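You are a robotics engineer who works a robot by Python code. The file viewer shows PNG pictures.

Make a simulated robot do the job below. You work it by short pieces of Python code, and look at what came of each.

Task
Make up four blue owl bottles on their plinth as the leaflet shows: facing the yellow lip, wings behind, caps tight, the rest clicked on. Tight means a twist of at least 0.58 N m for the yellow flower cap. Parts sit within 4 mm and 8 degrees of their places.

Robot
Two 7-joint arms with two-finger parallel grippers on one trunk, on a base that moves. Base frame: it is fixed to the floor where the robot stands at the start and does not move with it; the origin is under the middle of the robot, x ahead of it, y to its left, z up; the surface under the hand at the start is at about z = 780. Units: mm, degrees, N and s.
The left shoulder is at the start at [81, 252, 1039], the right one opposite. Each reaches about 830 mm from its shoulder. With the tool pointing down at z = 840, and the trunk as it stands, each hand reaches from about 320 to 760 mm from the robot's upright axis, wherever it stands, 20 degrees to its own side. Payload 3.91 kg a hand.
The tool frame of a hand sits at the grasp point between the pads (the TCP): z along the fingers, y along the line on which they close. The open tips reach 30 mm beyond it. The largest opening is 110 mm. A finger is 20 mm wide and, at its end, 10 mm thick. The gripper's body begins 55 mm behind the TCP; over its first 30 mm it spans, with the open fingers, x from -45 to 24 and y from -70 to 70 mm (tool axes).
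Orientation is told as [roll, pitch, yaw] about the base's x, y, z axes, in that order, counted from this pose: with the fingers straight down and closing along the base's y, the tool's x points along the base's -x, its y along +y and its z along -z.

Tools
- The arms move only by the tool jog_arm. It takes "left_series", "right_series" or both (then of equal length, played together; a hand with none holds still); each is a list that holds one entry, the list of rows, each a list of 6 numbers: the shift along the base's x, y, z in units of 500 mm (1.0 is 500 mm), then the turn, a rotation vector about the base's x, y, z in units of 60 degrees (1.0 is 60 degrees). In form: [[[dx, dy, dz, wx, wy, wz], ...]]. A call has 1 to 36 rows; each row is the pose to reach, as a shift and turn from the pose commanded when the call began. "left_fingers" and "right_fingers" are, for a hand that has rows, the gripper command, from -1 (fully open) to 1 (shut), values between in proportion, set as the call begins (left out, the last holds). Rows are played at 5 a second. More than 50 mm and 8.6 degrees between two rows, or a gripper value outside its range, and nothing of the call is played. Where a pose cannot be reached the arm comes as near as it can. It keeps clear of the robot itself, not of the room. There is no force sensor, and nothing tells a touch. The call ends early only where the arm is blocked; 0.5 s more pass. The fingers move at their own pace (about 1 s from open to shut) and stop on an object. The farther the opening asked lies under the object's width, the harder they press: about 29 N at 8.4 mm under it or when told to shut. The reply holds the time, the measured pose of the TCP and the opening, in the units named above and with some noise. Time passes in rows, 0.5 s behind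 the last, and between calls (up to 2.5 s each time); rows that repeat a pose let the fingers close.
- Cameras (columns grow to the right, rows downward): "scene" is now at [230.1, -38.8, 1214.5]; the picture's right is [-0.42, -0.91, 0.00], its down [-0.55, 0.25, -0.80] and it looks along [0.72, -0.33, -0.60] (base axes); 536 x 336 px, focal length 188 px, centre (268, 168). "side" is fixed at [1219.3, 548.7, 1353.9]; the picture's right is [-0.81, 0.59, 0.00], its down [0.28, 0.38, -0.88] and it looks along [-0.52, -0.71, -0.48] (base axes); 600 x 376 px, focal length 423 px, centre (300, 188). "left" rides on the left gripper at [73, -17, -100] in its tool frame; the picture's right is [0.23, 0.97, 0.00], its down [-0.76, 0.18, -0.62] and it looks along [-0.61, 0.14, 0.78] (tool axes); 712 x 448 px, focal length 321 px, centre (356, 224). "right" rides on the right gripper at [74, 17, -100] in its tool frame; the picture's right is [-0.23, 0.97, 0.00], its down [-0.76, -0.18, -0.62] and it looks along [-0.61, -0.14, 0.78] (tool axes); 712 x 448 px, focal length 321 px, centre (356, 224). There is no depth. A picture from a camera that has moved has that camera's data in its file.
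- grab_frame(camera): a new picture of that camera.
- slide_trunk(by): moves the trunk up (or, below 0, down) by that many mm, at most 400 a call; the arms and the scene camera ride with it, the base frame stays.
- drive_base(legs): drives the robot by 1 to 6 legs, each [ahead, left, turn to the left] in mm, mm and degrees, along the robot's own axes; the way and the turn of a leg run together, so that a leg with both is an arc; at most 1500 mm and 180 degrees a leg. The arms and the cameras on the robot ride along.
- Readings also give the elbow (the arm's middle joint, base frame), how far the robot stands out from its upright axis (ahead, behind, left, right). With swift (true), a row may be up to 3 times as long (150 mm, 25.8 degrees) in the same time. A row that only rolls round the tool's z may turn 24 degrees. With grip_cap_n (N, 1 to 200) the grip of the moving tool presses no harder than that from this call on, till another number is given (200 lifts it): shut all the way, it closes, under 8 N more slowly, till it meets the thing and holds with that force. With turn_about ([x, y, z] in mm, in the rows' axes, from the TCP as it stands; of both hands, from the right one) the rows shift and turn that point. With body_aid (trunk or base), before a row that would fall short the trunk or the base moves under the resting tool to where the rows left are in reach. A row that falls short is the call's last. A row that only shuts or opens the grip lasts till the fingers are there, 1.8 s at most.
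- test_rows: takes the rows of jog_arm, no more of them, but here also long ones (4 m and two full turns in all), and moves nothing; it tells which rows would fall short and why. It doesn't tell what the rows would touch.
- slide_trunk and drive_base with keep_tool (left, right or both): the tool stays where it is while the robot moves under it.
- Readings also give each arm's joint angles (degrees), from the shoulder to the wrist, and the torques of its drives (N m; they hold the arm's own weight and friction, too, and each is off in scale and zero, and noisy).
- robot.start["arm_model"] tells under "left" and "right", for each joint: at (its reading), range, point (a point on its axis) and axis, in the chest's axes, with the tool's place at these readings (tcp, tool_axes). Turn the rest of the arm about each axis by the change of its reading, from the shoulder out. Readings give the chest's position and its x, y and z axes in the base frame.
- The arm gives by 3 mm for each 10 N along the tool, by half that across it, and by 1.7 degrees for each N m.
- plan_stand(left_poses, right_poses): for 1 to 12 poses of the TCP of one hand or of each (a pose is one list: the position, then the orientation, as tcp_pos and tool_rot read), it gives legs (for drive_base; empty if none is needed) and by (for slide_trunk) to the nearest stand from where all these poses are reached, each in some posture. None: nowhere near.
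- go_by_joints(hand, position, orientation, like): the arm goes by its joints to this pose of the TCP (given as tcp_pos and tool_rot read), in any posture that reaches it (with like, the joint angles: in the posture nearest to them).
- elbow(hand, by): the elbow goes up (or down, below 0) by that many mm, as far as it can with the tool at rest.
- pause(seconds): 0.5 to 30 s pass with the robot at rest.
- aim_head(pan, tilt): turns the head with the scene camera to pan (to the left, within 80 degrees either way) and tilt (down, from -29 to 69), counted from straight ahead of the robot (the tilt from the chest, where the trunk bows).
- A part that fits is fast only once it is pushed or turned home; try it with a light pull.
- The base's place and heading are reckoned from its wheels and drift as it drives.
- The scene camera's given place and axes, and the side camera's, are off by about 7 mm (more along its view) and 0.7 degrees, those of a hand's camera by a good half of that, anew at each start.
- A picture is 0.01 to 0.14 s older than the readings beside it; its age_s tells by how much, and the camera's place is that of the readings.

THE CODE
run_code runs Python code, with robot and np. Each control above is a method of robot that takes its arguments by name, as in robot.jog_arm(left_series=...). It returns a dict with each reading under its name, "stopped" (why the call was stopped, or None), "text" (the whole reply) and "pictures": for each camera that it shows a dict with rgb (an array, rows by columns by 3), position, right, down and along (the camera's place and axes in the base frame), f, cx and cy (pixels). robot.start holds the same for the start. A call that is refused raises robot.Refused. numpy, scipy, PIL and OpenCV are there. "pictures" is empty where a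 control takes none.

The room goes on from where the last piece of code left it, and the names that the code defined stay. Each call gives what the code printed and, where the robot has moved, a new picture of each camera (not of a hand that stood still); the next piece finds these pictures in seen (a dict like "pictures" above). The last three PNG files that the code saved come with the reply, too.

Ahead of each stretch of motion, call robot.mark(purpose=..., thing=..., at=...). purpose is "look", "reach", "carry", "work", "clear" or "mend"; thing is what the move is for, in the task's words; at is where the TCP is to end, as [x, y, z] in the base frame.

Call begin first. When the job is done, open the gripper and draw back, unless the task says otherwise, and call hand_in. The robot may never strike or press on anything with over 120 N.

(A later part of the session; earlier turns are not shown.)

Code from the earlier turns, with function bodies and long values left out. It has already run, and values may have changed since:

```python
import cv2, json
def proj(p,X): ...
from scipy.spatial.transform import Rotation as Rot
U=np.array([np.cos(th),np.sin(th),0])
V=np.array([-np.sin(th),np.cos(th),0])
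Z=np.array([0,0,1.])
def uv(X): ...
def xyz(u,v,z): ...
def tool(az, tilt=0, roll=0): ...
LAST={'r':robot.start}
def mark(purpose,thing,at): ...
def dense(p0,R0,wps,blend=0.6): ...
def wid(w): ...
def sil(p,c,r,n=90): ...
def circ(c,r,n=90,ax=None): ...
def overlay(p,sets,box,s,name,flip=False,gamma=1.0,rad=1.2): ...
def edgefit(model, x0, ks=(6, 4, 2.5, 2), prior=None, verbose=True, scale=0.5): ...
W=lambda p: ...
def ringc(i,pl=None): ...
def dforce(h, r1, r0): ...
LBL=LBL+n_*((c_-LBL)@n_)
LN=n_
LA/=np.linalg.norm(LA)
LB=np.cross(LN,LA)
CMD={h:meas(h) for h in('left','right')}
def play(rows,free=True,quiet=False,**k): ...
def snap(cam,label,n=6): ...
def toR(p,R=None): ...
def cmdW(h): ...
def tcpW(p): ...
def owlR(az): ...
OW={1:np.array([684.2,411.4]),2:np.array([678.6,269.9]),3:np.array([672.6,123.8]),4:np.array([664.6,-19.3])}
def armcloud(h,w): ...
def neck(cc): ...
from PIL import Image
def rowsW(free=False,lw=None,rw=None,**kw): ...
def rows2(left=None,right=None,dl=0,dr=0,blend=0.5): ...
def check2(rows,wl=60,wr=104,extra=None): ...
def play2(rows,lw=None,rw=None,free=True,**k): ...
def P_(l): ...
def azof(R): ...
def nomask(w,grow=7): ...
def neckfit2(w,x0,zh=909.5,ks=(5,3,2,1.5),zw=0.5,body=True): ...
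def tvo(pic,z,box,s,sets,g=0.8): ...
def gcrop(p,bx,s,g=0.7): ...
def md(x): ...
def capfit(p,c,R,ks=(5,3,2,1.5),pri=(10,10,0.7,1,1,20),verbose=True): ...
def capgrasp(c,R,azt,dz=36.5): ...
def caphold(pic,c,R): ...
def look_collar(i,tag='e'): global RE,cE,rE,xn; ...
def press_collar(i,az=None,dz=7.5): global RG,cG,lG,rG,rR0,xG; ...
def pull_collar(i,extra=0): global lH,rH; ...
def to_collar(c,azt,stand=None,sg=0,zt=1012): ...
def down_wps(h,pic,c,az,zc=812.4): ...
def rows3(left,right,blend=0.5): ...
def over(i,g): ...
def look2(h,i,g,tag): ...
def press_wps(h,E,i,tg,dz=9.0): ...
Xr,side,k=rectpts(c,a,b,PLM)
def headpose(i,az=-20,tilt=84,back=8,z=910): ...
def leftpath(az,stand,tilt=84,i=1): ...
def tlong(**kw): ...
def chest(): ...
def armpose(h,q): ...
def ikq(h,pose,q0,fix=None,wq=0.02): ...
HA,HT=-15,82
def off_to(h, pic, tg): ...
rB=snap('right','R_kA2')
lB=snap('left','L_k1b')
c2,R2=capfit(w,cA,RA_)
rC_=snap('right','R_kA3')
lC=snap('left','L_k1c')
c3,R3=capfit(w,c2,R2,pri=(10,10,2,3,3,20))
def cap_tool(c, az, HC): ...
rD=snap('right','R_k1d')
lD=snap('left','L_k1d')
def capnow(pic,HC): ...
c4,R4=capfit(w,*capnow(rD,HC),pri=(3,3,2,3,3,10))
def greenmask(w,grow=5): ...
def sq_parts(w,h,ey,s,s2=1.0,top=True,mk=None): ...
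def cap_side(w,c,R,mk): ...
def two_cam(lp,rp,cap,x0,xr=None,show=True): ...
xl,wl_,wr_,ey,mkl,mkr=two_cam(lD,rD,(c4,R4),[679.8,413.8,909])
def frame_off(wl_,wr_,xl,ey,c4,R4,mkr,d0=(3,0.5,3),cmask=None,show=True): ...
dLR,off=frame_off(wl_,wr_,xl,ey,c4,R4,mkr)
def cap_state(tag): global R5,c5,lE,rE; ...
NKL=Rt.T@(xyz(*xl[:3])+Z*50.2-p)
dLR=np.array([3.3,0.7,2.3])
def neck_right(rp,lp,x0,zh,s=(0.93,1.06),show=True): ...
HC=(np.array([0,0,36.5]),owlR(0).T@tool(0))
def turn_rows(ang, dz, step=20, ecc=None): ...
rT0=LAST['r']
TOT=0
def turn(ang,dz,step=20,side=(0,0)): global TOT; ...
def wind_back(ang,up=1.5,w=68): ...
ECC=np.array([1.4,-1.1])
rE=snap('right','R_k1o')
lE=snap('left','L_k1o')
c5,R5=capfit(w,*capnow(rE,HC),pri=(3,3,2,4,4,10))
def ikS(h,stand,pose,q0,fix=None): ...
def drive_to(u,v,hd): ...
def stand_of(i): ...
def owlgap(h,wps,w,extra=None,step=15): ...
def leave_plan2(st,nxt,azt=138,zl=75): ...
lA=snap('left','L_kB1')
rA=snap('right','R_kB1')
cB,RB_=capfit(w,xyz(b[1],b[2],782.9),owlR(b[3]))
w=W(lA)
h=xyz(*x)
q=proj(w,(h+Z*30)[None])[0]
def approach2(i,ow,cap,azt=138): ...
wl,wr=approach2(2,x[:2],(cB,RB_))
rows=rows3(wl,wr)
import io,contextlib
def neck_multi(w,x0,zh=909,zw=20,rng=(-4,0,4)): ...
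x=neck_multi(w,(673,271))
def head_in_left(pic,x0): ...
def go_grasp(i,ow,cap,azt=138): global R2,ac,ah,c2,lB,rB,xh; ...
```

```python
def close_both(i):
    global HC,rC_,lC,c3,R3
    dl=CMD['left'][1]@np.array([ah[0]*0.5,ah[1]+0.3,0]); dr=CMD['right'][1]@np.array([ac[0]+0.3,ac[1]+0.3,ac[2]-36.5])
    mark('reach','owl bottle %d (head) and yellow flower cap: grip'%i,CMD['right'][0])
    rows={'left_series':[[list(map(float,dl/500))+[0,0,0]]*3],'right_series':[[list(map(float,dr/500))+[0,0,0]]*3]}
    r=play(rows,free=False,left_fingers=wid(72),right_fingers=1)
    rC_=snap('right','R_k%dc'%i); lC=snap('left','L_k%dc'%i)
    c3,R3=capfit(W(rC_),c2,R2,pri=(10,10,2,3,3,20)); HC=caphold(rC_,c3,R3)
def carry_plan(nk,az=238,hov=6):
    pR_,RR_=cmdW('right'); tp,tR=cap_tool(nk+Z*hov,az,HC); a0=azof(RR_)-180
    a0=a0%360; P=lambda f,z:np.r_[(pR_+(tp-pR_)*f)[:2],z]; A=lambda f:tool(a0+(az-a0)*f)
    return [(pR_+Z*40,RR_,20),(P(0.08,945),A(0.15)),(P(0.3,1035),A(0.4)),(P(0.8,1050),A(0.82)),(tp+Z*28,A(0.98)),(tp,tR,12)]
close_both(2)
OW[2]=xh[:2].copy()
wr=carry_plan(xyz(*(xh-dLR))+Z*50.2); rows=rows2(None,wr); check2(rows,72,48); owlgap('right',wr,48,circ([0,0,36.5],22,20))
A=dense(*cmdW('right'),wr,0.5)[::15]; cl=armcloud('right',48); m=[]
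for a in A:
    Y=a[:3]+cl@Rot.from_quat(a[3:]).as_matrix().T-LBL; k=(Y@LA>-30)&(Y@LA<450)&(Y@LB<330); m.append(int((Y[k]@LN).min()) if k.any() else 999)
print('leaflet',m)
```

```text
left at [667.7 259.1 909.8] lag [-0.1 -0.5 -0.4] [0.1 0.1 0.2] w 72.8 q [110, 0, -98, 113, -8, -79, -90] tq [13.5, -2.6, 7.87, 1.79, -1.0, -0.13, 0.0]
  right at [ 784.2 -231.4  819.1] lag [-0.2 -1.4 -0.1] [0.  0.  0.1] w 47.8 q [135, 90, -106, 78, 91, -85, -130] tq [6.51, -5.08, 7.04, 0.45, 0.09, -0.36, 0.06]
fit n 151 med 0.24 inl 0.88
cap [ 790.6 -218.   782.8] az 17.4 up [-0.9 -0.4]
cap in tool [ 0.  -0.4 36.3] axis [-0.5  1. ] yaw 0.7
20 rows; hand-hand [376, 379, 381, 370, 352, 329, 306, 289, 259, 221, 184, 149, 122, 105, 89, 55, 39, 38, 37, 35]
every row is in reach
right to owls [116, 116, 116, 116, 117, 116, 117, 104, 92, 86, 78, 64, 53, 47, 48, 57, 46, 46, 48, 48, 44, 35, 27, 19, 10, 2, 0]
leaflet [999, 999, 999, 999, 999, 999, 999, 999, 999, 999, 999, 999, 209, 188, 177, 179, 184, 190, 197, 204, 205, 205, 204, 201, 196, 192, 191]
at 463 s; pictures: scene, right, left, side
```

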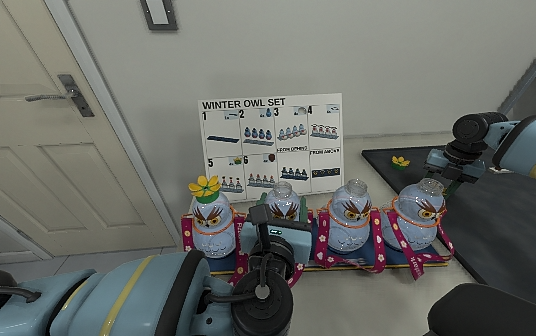

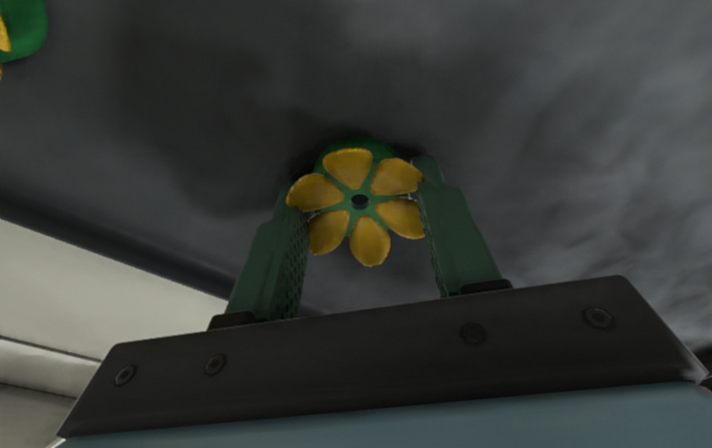

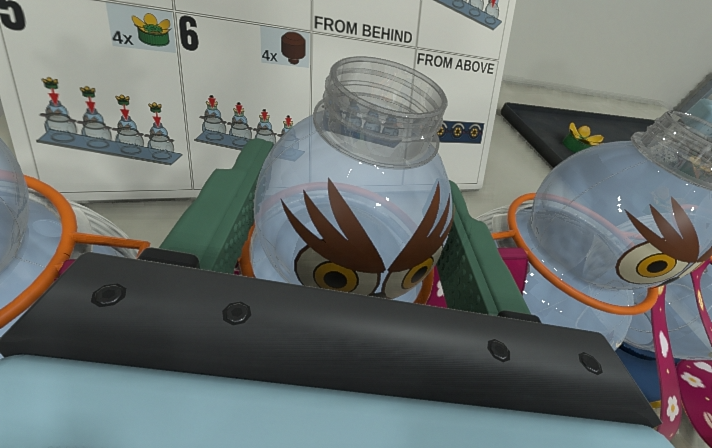

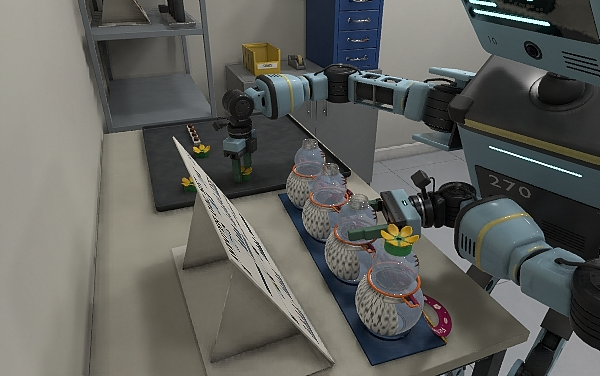

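```python
def hover_meas(tag,x0,d0):
    global rD,lD,c4,R4,HC,xl,dLR,off,NKL
    rD=snap('right','R_k'+tag); lD=snap('left','L_k'+tag)
    c4,R4=capfit(W(rD),*capnow(rD,HC),pri=(3,3,2,3,3,10)); HC=caphold(rD,c4,R4)
    p,Rt=tcpW(lD); xl=np.r_[uv_(p+Rt@NKL-Z*50.2),1,1]
    wl_,wr_=W(lD),W(rD); mkr=nomask(wr_,5)&(1-greenmask(wr_))
    dLR,off=frame_off(wl_,wr_,xl,Rt[:,1],c4,R4,mkr,d0=d0)
uv_=lambda X:np.array([X@U,X@V,X[2]])
xh,ah=head_in_left(lC,xh[:2]); p,Rt=tcpW(lC); NKL=Rt.T@(xyz(*xh)+Z*50.2-p); print(NKL)
wr=carry_plan(xyz(*(xh-dLR))+Z*50.2,hov=7); rows=rows2(None,wr)
mark('carry','yellow flower cap to owl bottle 2',toR(wr[-1][0]))
r=play2(rows)
hover_meas('2d',xh,(3,0.5,2.3))
```

```text
[(99, [670.9, 268.8, 909.5]), (97, [670.8, 268.8, 909.6]), (96, [670.8, 268.8, 909.6])]
head [670.9 268.8 909.5] in left tool [ 0.6 -0.6  6.4]
[50.3 -0.7 -0.7]
  right at [669.2 258.9 999.8] lag [-1.5  1.3 -0.9] [-0.   0.  -0.1] w 47.8 q [147, 42, -91, 111, 111, -98, -147] tq [14.62, -3.02, 6.37, -2.46, 0.11, -0.51, 0.05]
fit n 144 med 0.25 inl 0.86
cap [666.1 268.8 963.2] az 117.2 up [-0.2 -0. ]
cap in tool [-0.4 -0.6 36.8] axis [-0.6  0.8] yaw 0.7
fit n 123 med 0.34 inl 0.72
left frame - right frame [1.61, 0.34, 1.6]
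cap base from neck top [-3.2  0.4  5.1]
at 467 s; pictures: scene, right, side, a.png
```

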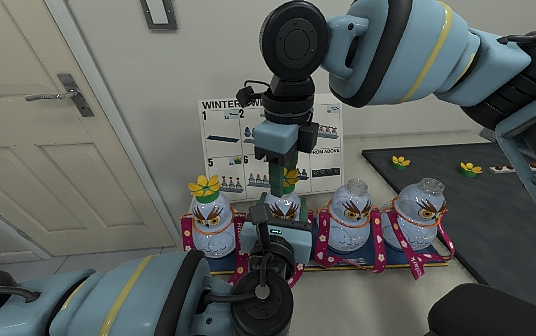

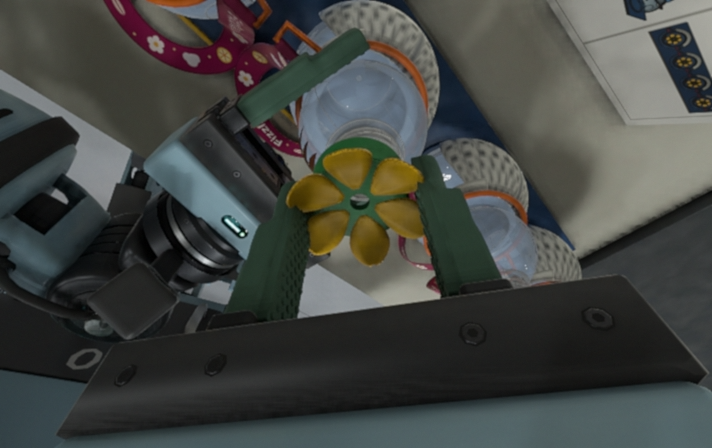

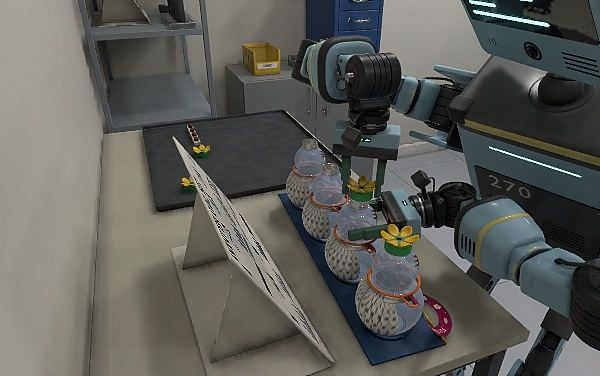

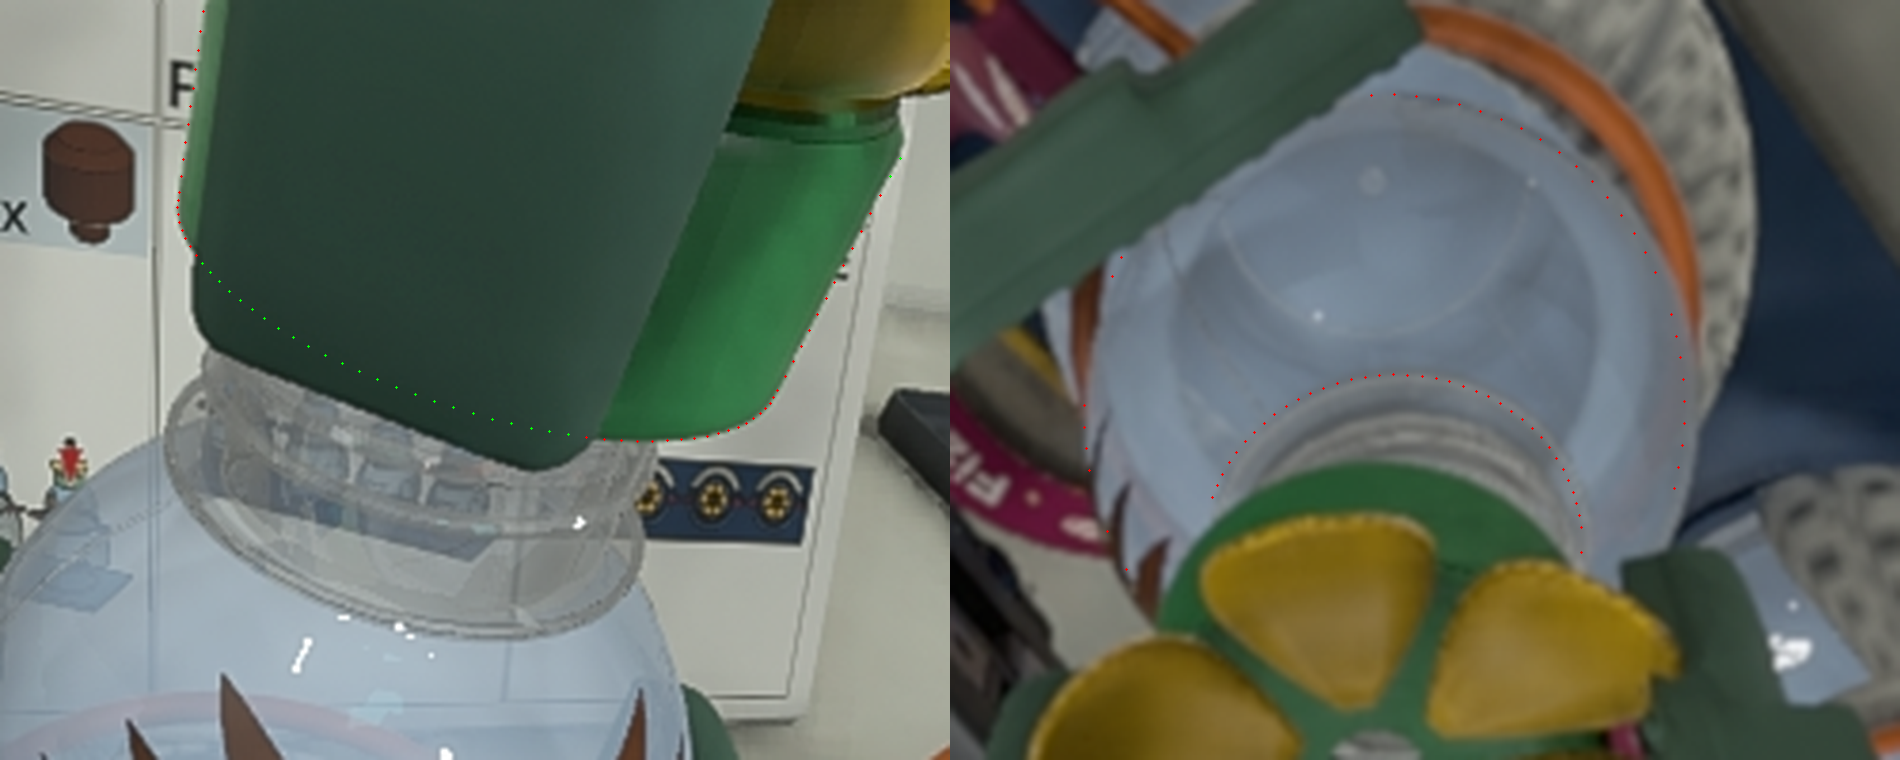

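```python
def cap_nudge(off,dz,n=2,level=True):
    pc,Rc=cmdW('right'); Rl=owlR(azof(R4))@R4.T if level else np.eye(3); cc=c4-tcpW(rD)[0]
    p1=pc+cc-Rl@cc-xyz(off[0],off[1],0); R1=Rl@Rc
    return rowsW(right=[(p1-Z*dz*(k+1)/n,R1) for k in range(n)])
mark('carry','yellow flower cap: set on the neck of owl bottle 2',toR(cmdW('right')[0]-Z*13))
r=cap_nudge(off,off[2]-2.0)
hover_meas('2e',xh,dLR)
```

```text
right at [673.4 256.2 997.4] lag [-0.1 -1.4  0.2] [-0.1 -0.2 -0.1] w 47.8 q [147, 42, -91, 111, 110, -98, -148] tq [14.07, -2.21, 6.32, -1.67, 0.0, -0.29, 0.07]
fit n 144 med 0.24 inl 0.8
cap [670.  266.3 960.5] az 117.2 up [-0.4  0.2]
cap in tool [-0.4 -0.6 36.9] axis [-0.6  0.6] yaw 0.6
fit n 116 med 0.4 inl 0.73
left frame - right frame [2.14, 1.46, 1.57]
cap base from neck top [ 1.1 -1.   2.5]
at 468 s; pictures: scene, right, side, a.png
```

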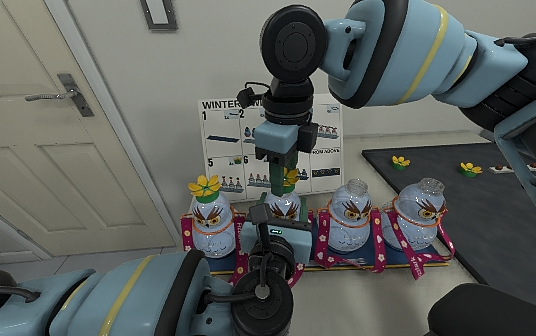

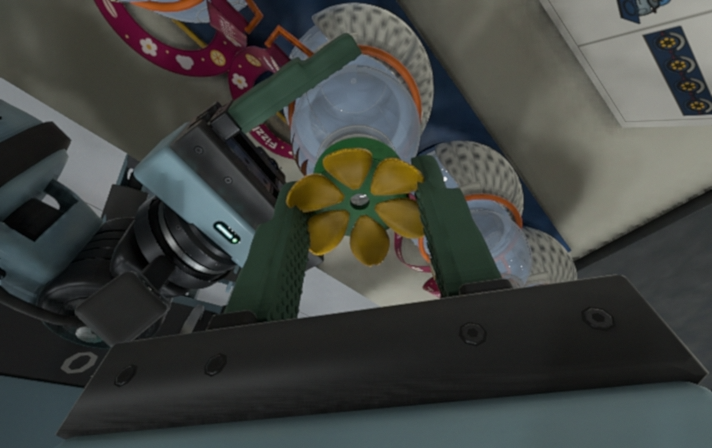

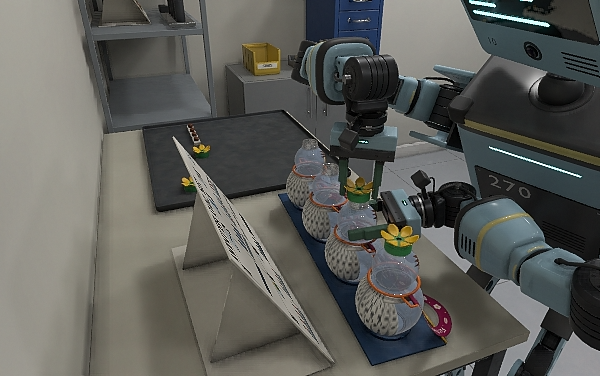

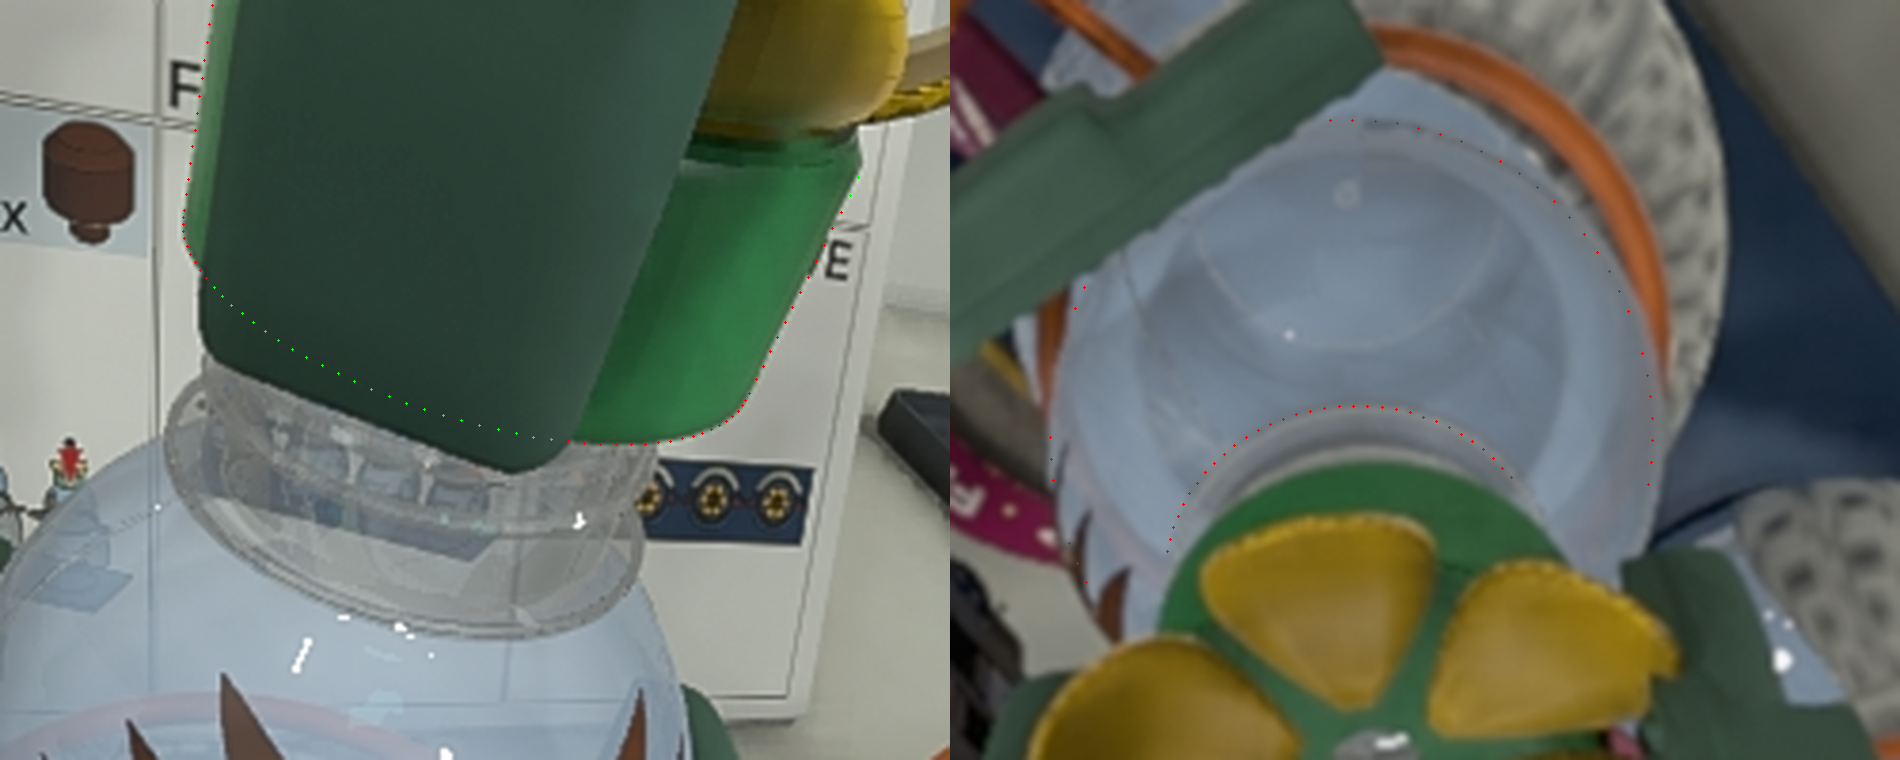

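```python
def cap_state(tag):
    global rE,lE,c5,R5
    rE=snap('right','R_k'+tag); lE=snap('left','L_k'+tag)
    w=W(rE); c5,R5=capfit(w,*capnow(rE,HC),pri=(3,3,2,4,4,10)); caphold(rE,c5,R5)
    wl=W(lE); a=np.asarray(wl['rgb'],float); mkc=cv2.dilate(((a[...,1]-a[...,2]>18)&(a[...,1]-a[...,0]>18)).astype(np.uint8),np.ones((9,9),np.uint8))
    d=edgefit(lambda d:[cap_side(wl,c5+xyz(*d),R5,mkc)],dLR,ks=(9,5,3,2,1.5),prior=lambda d:(d-dLR)*0.5); 
    p,Rt=tcpW(lE); nk=p+Rt@NKL; o=uv(c5+xyz(*d)-nk)
    print('d',np.round(d,1),'cap base from neck top',o)
    m=cap_side(wl,c5+xyz(*d),R5,mkc)
    a=overlay(wl,[m[1][m[2]]],(270,0,520,200),3.8,None,False,gamma=0.9,rad=1)
    Image.fromarray(np.hstack([a,gcrop(rE,(250,80,470,280),3.8,0.9)])).save('/tmp/a.png'); return o
rR0=LAST['r']
r=cap_nudge(off*0.75,off[2]+2.5,n=2,level=False); print(dforce('right',r,rR0))
o=cap_state('2f')
if o[2]<-1.6 and np.degrees(np.arccos(R5[2,2]))<2.2:
    pc,Rc=cmdW('right'); dz=8.3+o[2]
    r=rowsW(right=[(pc-xyz(o[0],o[1],0)*0.5-Z*dz*k/2,Rc) for k in (1,2)]); print(dforce('right',r,rR0))
    o=cap_state('2g')
```

```text
right at [673.8 257.1 992. ] lag [ 1.1 -1.3 -0.3] [-0.  -0.2 -0.2] w 47.8 q [147, 42, -93, 111, 110, -97, -148] tq [14.27, -2.97, 6.69, -1.42, 0.19, -0.29, 0.0]
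[-1.   1.4  1.  -0.2  0.   0.1]
fit n 142 med 0.24 inl 0.8
cap [670.4 267.3 955.2] az 117.3 up [-0.6  0.3]
cap in tool [-0.3 -0.5 36.8] axis [-0.6  0.4] yaw 0.5
fit n 52 med 0.18 inl 0.9
d [1.2 1.2 2.8] cap base from neck top [ 0.6 -0.2 -1.8]
  right at [672.8 257.6 987.1] lag [ 0.4 -0.9  1.3] [ 0.1 -0.2 -0.2] w 47.8 q [147, 42, -93, 112, 110, -96, -148] tq [11.33, -2.42, 5.2, -0.72, -0.16, 0.14, 0.11]
[-1.1  0.3 -6.8  0.4 -0.3 -0. ]
fit n 146 med 0.23 inl 0.84
cap [669.3 267.6 950.1] az 117.4 up [-0.4  0.4]
cap in tool [-0.6 -0.5 37. ] axis [-0.4  0.4] yaw 0.4
fit n 54 med 0.24 inl 0.87
d [2.1 1.  2.1] cap base from neck top [ 0.4 -0.1 -7.1]
at 469 s; pictures: scene, right, side, a.png
```

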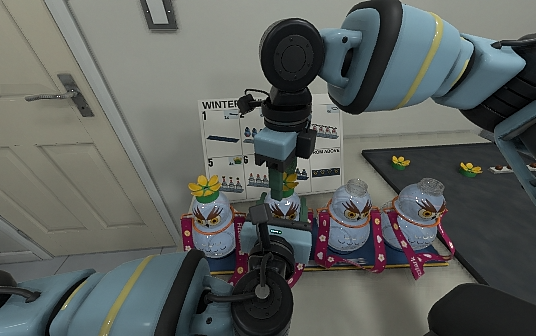

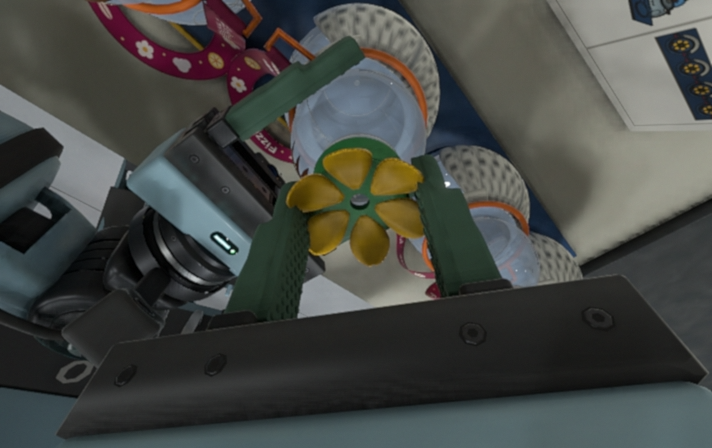

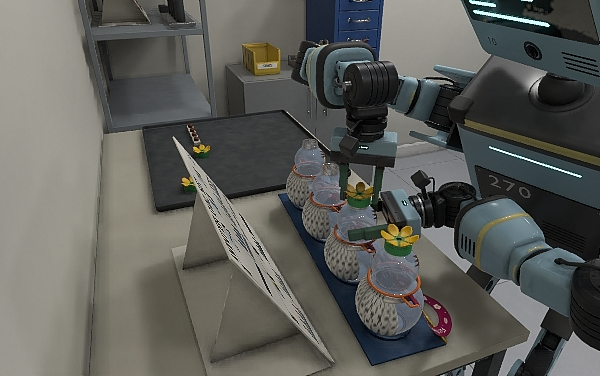

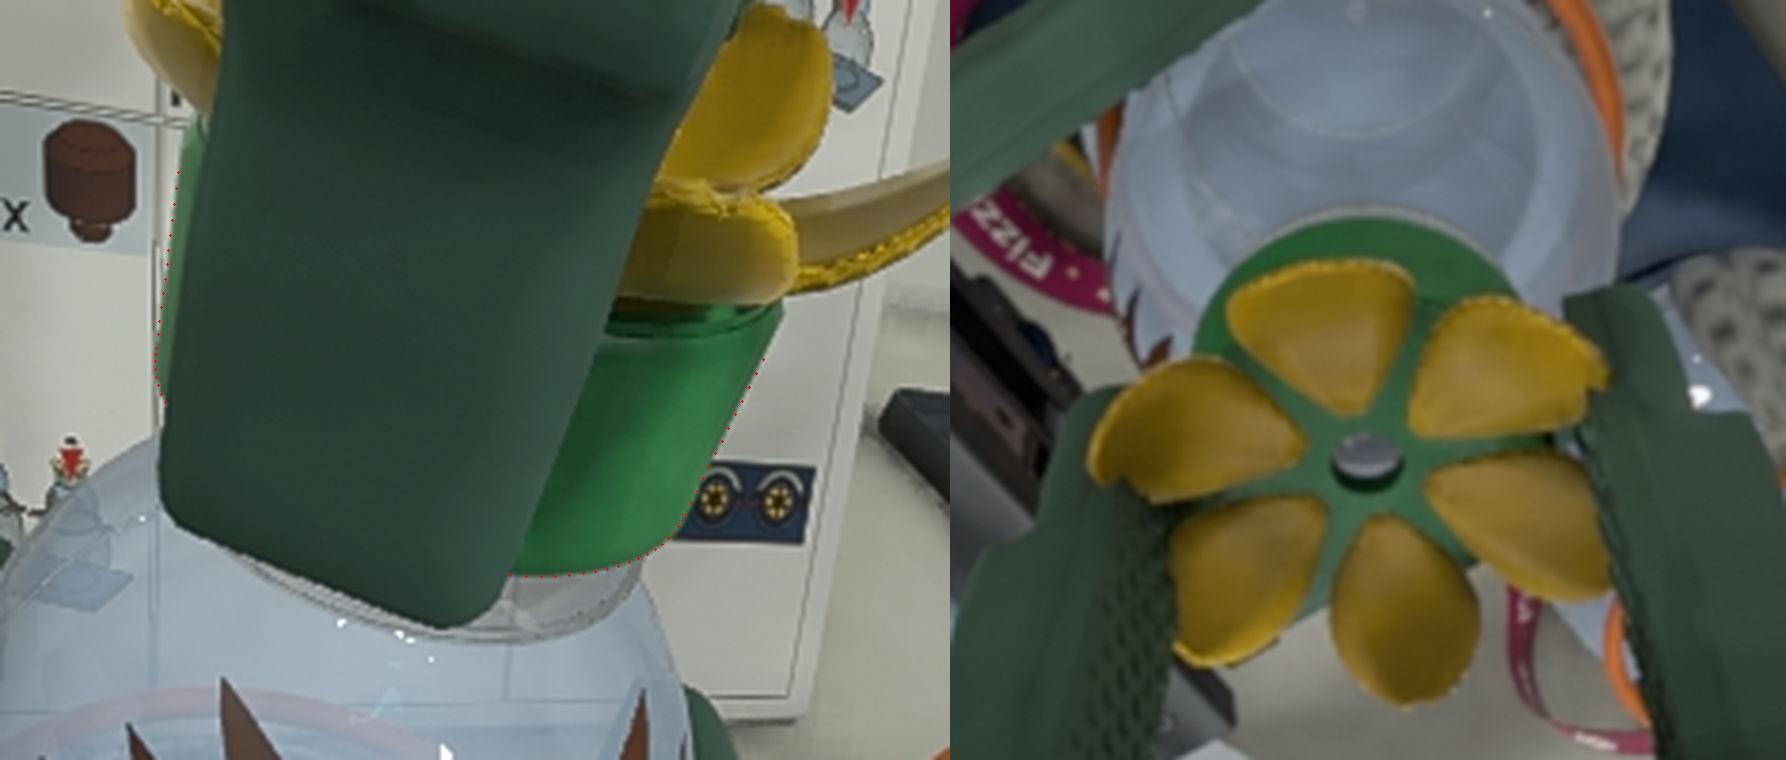

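```python
def first_stroke(i,ang=240):
    global TOT,rT0,ECC
    p,Rt=tcpW(rE); a=Rt.T@(c5-p); ECC=a[:2]+[1.2,-0.5]
    rows=turn_rows(ang,ang/90-0.3,20); rows['right_series'][0]=[[0.]*6]+rows['right_series'][0]; rows['left_series']=[[[0.]*6]*len(rows['right_series'][0])]
    mark('work','yellow flower cap: screw on owl bottle %d'%i,CMD['right'][0]-Z*ang/90)
    rT0=rR0; r=play(rows,free=False,left_fingers=1); TOT=ang
    print('tq7',r['right_joint torques'][6],'R',dforce('right',r,rT0),'L',dforce('left',r,rT0)); return r
r=first_stroke(2); o=cap_state('2h')
```

```text
right at [673.1 258.9 985. ] lag [ 0.6 -1.6  1.6] [ 0.2 -0.3 -0.2] w 47.8 q [152, 42, -101, 112, 112, -91, 91] tq [12.4, -3.06, 5.55, -0.72, 0.8, 0.08, 0.12]
  left at [668.5 258.6 909.7] lag [ 0.7 -1.  -0.6] [-0.3 -0.1 -0.1] w 68.2 q [110, 0, -99, 113, -8, -79, -89] tq [14.0, -3.16, 8.32, 1.46, -1.28, -0.18, 0.01]
tq7 0.12 R [-2.5  1.7 -3.5  0.1  0.3 -0.1] L [ 3.4 -3.2 -0.2  0.1 -0.3  0.4]
fit n 141 med 0.33 inl 0.74
cap [671.6 268.4 946.7] az 236.7 up [-0.1  1.8]
cap in tool [-1.2 -0.9 38.4] axis [-0.5  1. ] yaw 1.0
fit n 61 med 0.16 inl 0.93
d [ 0.2 -0.3  2.8] cap base from neck top [  0.3  -0.6 -10. ]
at 472 s; pictures: scene, right, left, side, a.png
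```

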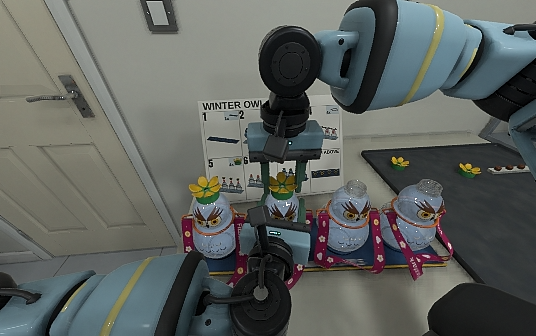

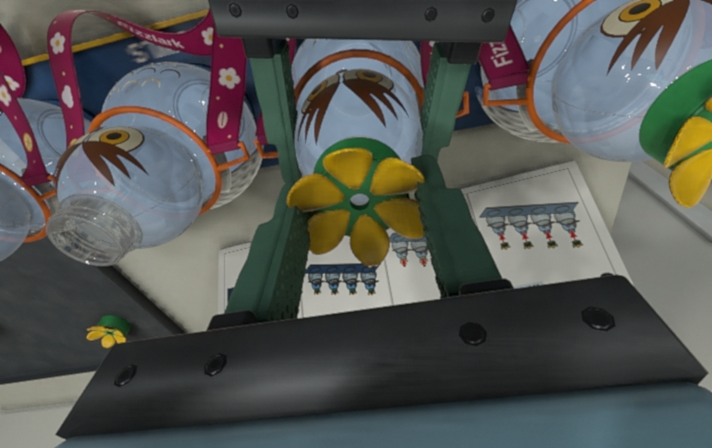

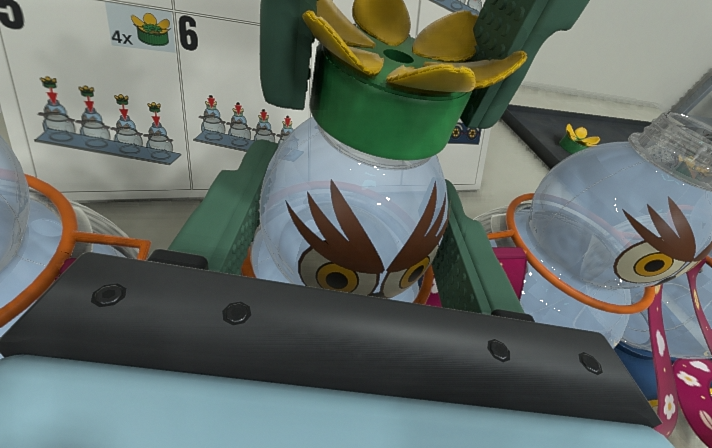

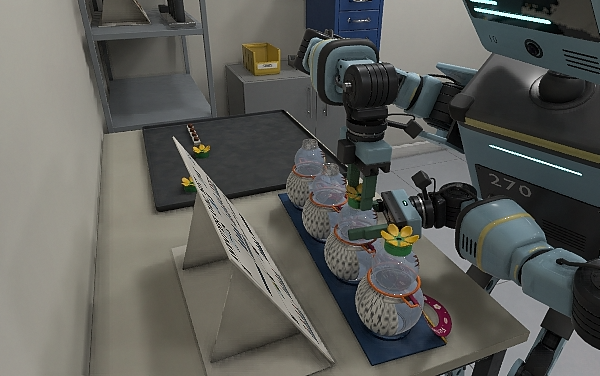

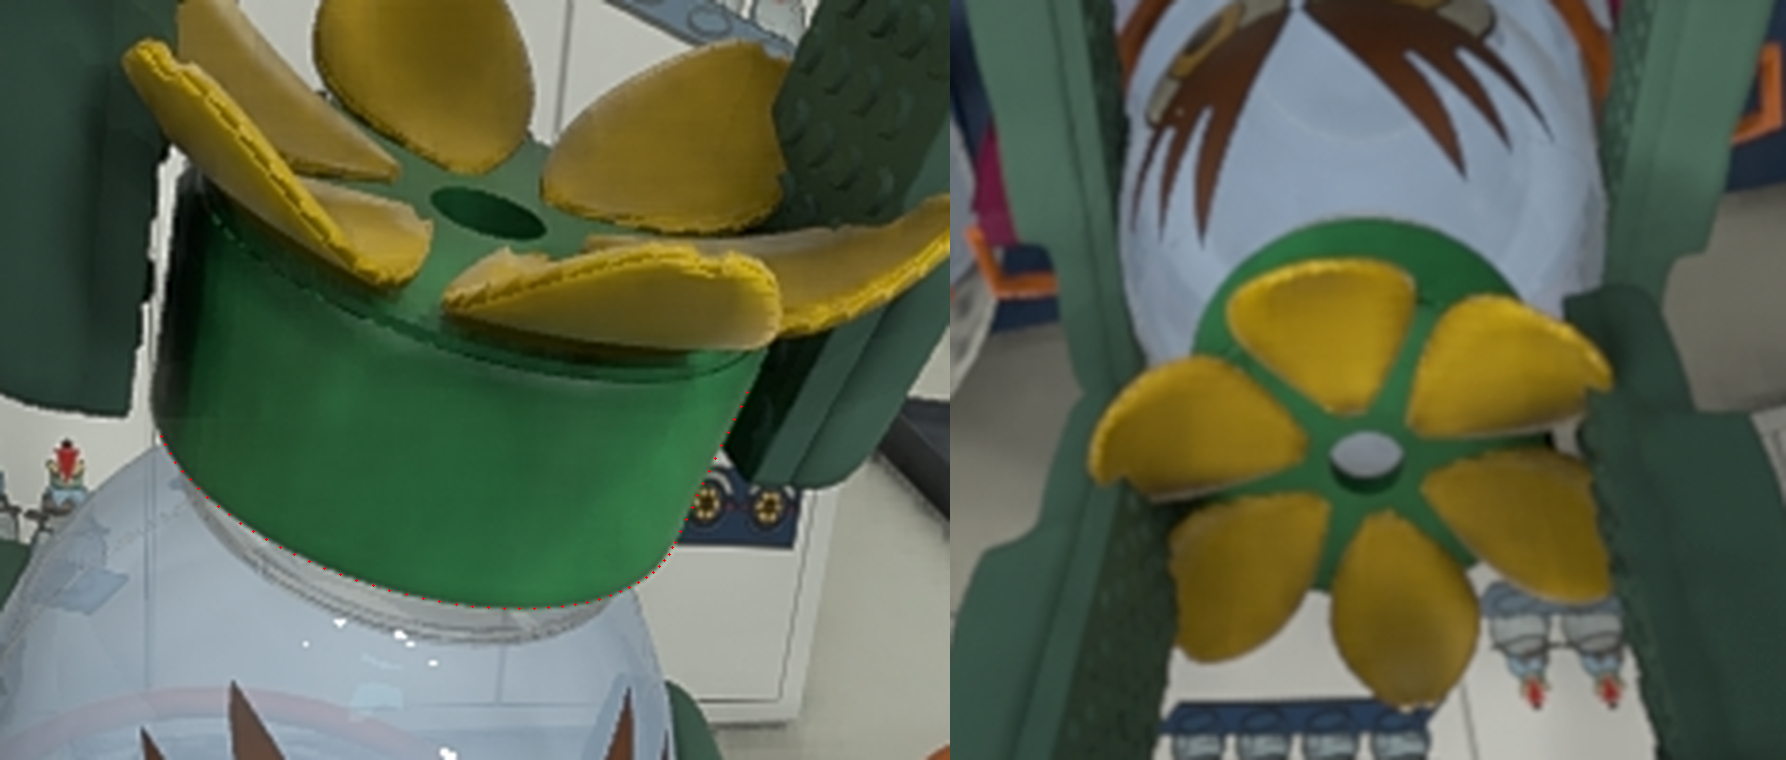

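```python
def second_stroke(i,back_=180,ang=185):
    global ECC
    mark('work','yellow flower cap: grip anew to turn further',CMD['right'][0])
    r=wind_back(back_,up=1.2)
    o=cap_state('%di'%i); p,Rt=tcpW(rE); a=Rt.T@(c5-p); print('cap',np.round(a,1))
    if abs(a[0])>3 or abs(a[1])>3.5 or abs((azof(R5)-azof(Rt)+30)%60-30)>5: print('CHECK'); return
    s=CMD['right'][1]@np.array([(a[0]+0.3)*0.6,(a[1]+0.5)*0.8,0]); ECC=np.array([0.9,-1.0])
    mark('work','yellow flower cap: screw tight on owl bottle %d'%i,CMD['right'][0])
    r=play({'right_series':[[[float(t) for t in s/500]+[0,0,0]]*2]},free=False,right_fingers=1)
    return turn(ang,ang/90+0.3)
r=second_stroke(2)
```

```text
right at [671.8 257.3 984.5] lag [ 0.6 -1.2 -0.1] [ 0.2 -0.3  0.2] w 67.5 q [138, 42, -82, 112, 106, -102, -85] tq [14.29, -1.92, 6.54, -0.69, 0.19, -0.43, 0.16]
fit n 168 med 0.28 inl 0.82
cap [669.5 269.3 948.3] az 57.0 up [ 0.3 -0.3]
cap in tool [ 0.3 -1.6 36.2] axis [1.  0.9] yaw 1.1
fit n 64 med 0.18 inl 0.94
d [ 2.5 -1.2  1.1] cap base from neck top [  0.   0. -10.]
cap [ 0.3 -1.6 36.2]
  right at [672.2 258.8 985. ] lag [ 0.6 -0.6  0.4] [ 0.2 -0.2 -0.1] w 47.8 q [137, 42, -82, 112, 106, -102, -85] tq [14.87, -2.25, 6.32, -1.23, 0.01, -0.5, 0.06]
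  right at [674.8 259.4 982.2] lag [ 1.2 -1.7 -0. ] [-0.3  0.2 -0.1] w 47.8 q [151, 41, -100, 111, 112, -92, 96] tq [13.47, -4.03, 5.83, -1.92, 0.56, 0.2, 0.26]
total 425 tq7 0.26 R [ 0.4  5.9 -1.  -0.6  0.6 -0.2] L [ 1.6 -1.1 -0.7 -0.  -0.2 -0.2] w 68.2 47.8
at 479 s; pictures: scene, right, side, a.png
```

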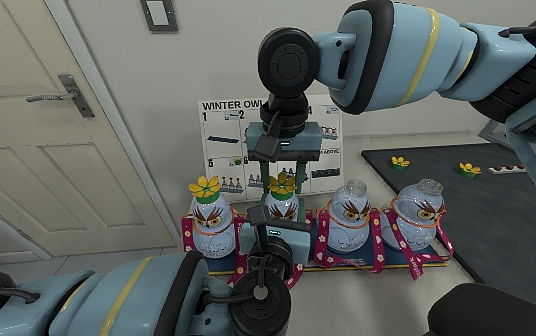

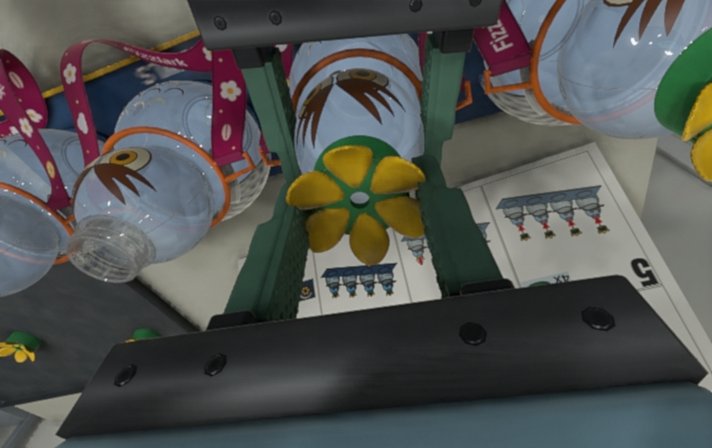

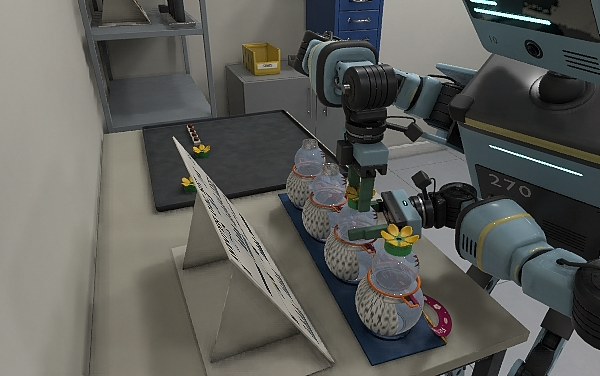

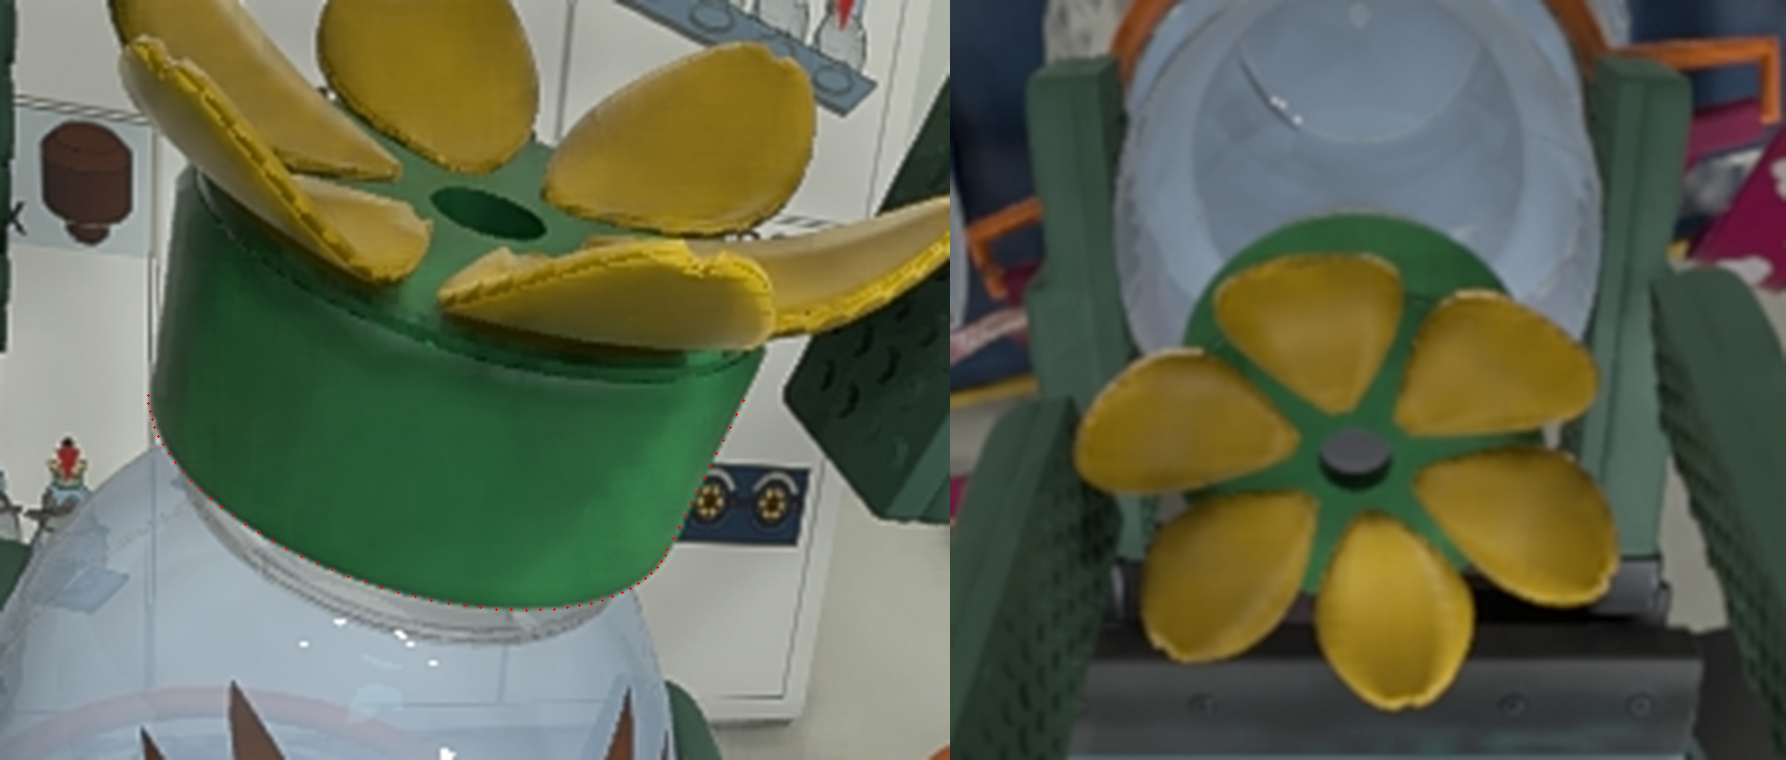

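```python
def tighten(i,first=23):
    r=turn(first,0.2,step=12); n=0
    while r['right_joint torques'][6]<0.84 and n<4:
        t=r['right_joint torques'][6]; r=turn(float(np.clip((0.95-t)/0.04,3,12)),0.05); n+=1
    a=snap('left','L_k%dz'%i); b=snap('right','R_k%dz'%i)
    Image.fromarray(np.hstack([gcrop(p,(240,60,480,310),3.5,0.9) for p in (lE,a)])).save('/tmp/a.png'); return r
r=tighten(2)
```

```text
right at [674.8 259.2 981.9] lag [ 0.9 -1.5 -0.1] [-0.2  0.   0.6] w 47.9 q [154, 41, -103, 111, 113, -90, 117] tq [13.21, -2.74, 5.88, -2.01, 0.32, 0.13, 0.65]
total 448 tq7 0.65 R [-0.2  3.2 -1.7 -0.2  0.2 -0.6] L [ 0.6 -3.3 -0.5 -0.  -0.5  0.6] w 68.5 47.9
  right at [673.  257.4 982.5] lag [-0.9 -3.1  0.5] [-0.1 -0.   1.8] w 47.9 q [152, 42, -101, 112, 112, -91, 124] tq [13.29, -2.54, 6.15, -3.16, 0.12, 0.39, 1.32]
total 455.5 tq7 1.32 R [ 1.2  5.3 -0.9 -0.3  0.3 -1.2] L [-1.2 -0.3  0.4 -0.1 -0.2  0.6] w 68.5 47.9
at 480 s; pictures: scene, right, side, a.png
```

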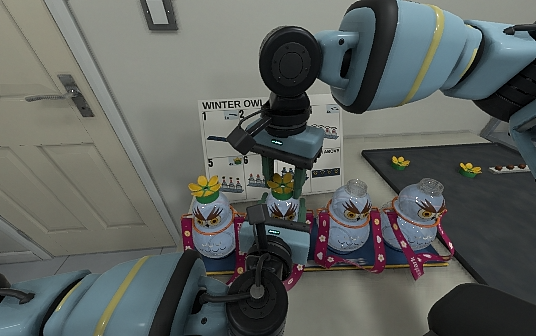

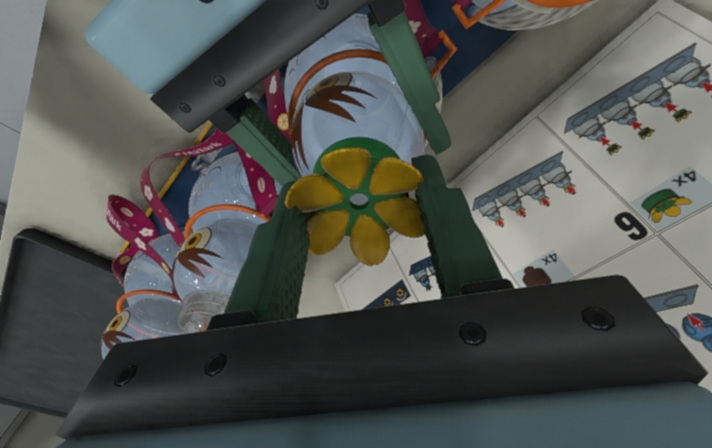

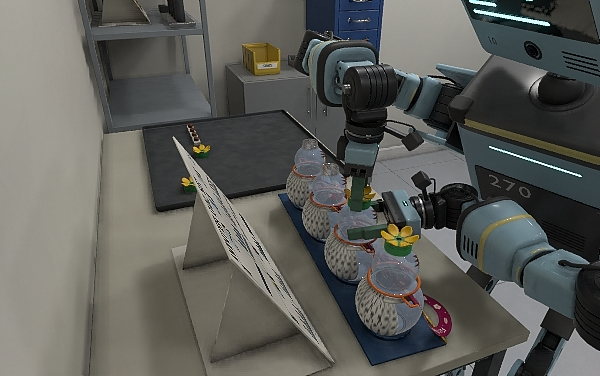

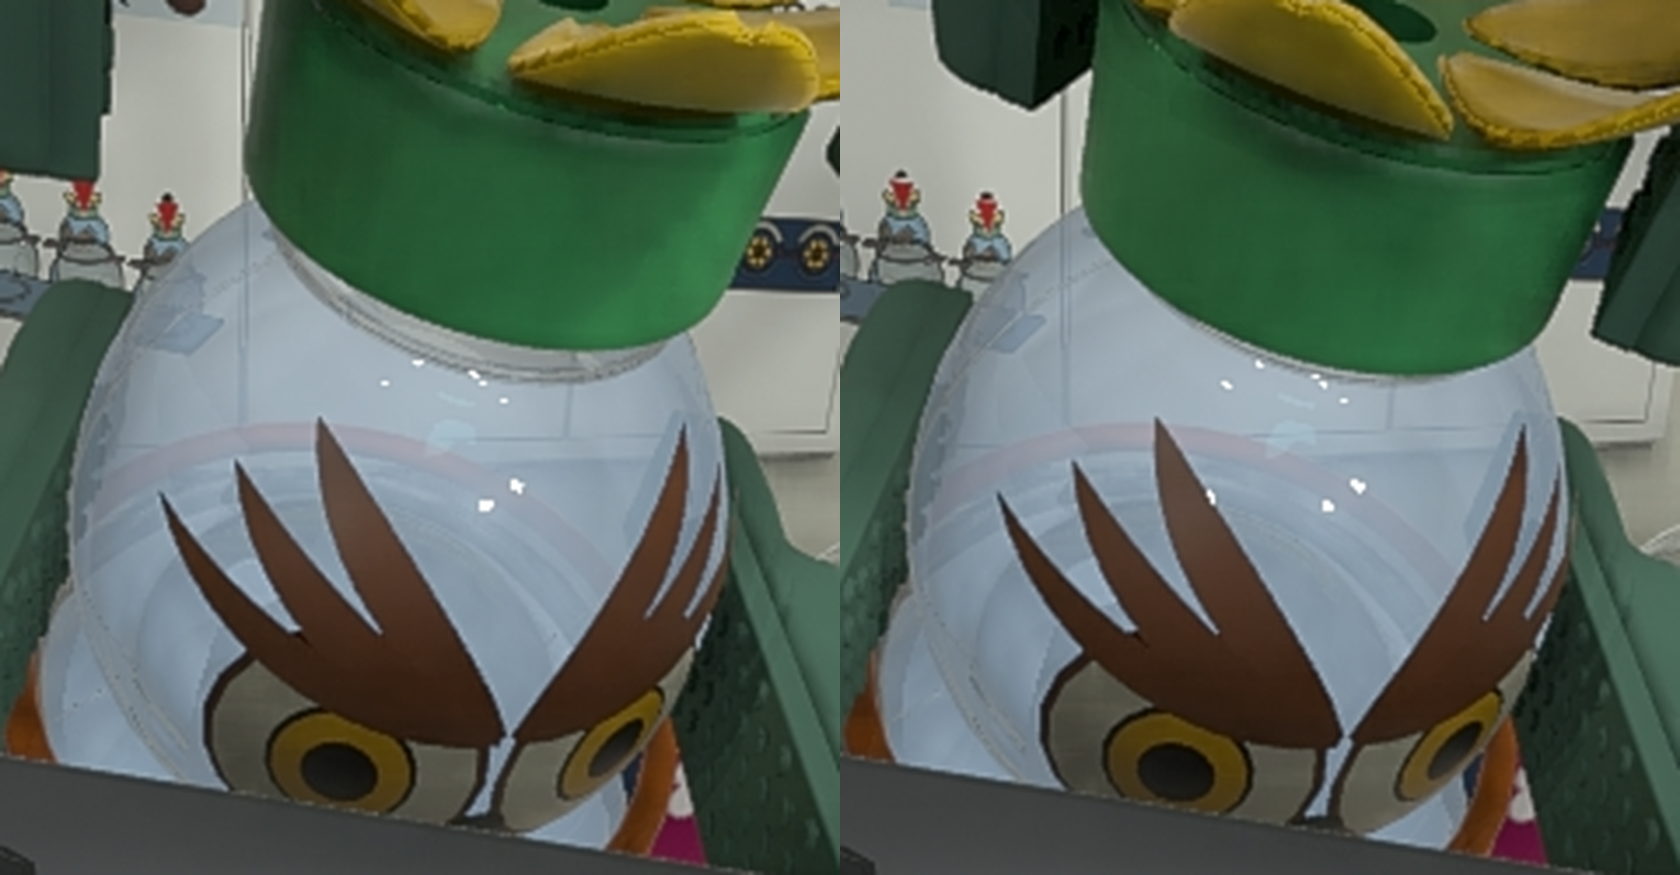

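```python
ims=[]
for lab,i in (('R_k2d',2),('R_k2i',2),('R_k2h',2)):
    w=W(P_(lab)); cc=ringc(i); u0,v0=uv(cc)[:2]; cc=np.r_[cc[:2],781.5]
    ims.append(tvo(w,781.5,(u0-110,u0+100,v0-110,v0+110),3,[Xr,circ(cc,30,60),[cc]]))
Image.fromarray(np.hstack(ims)).save('/tmp/a.png')
```

```text
at 480 s; pictures: a.png
```

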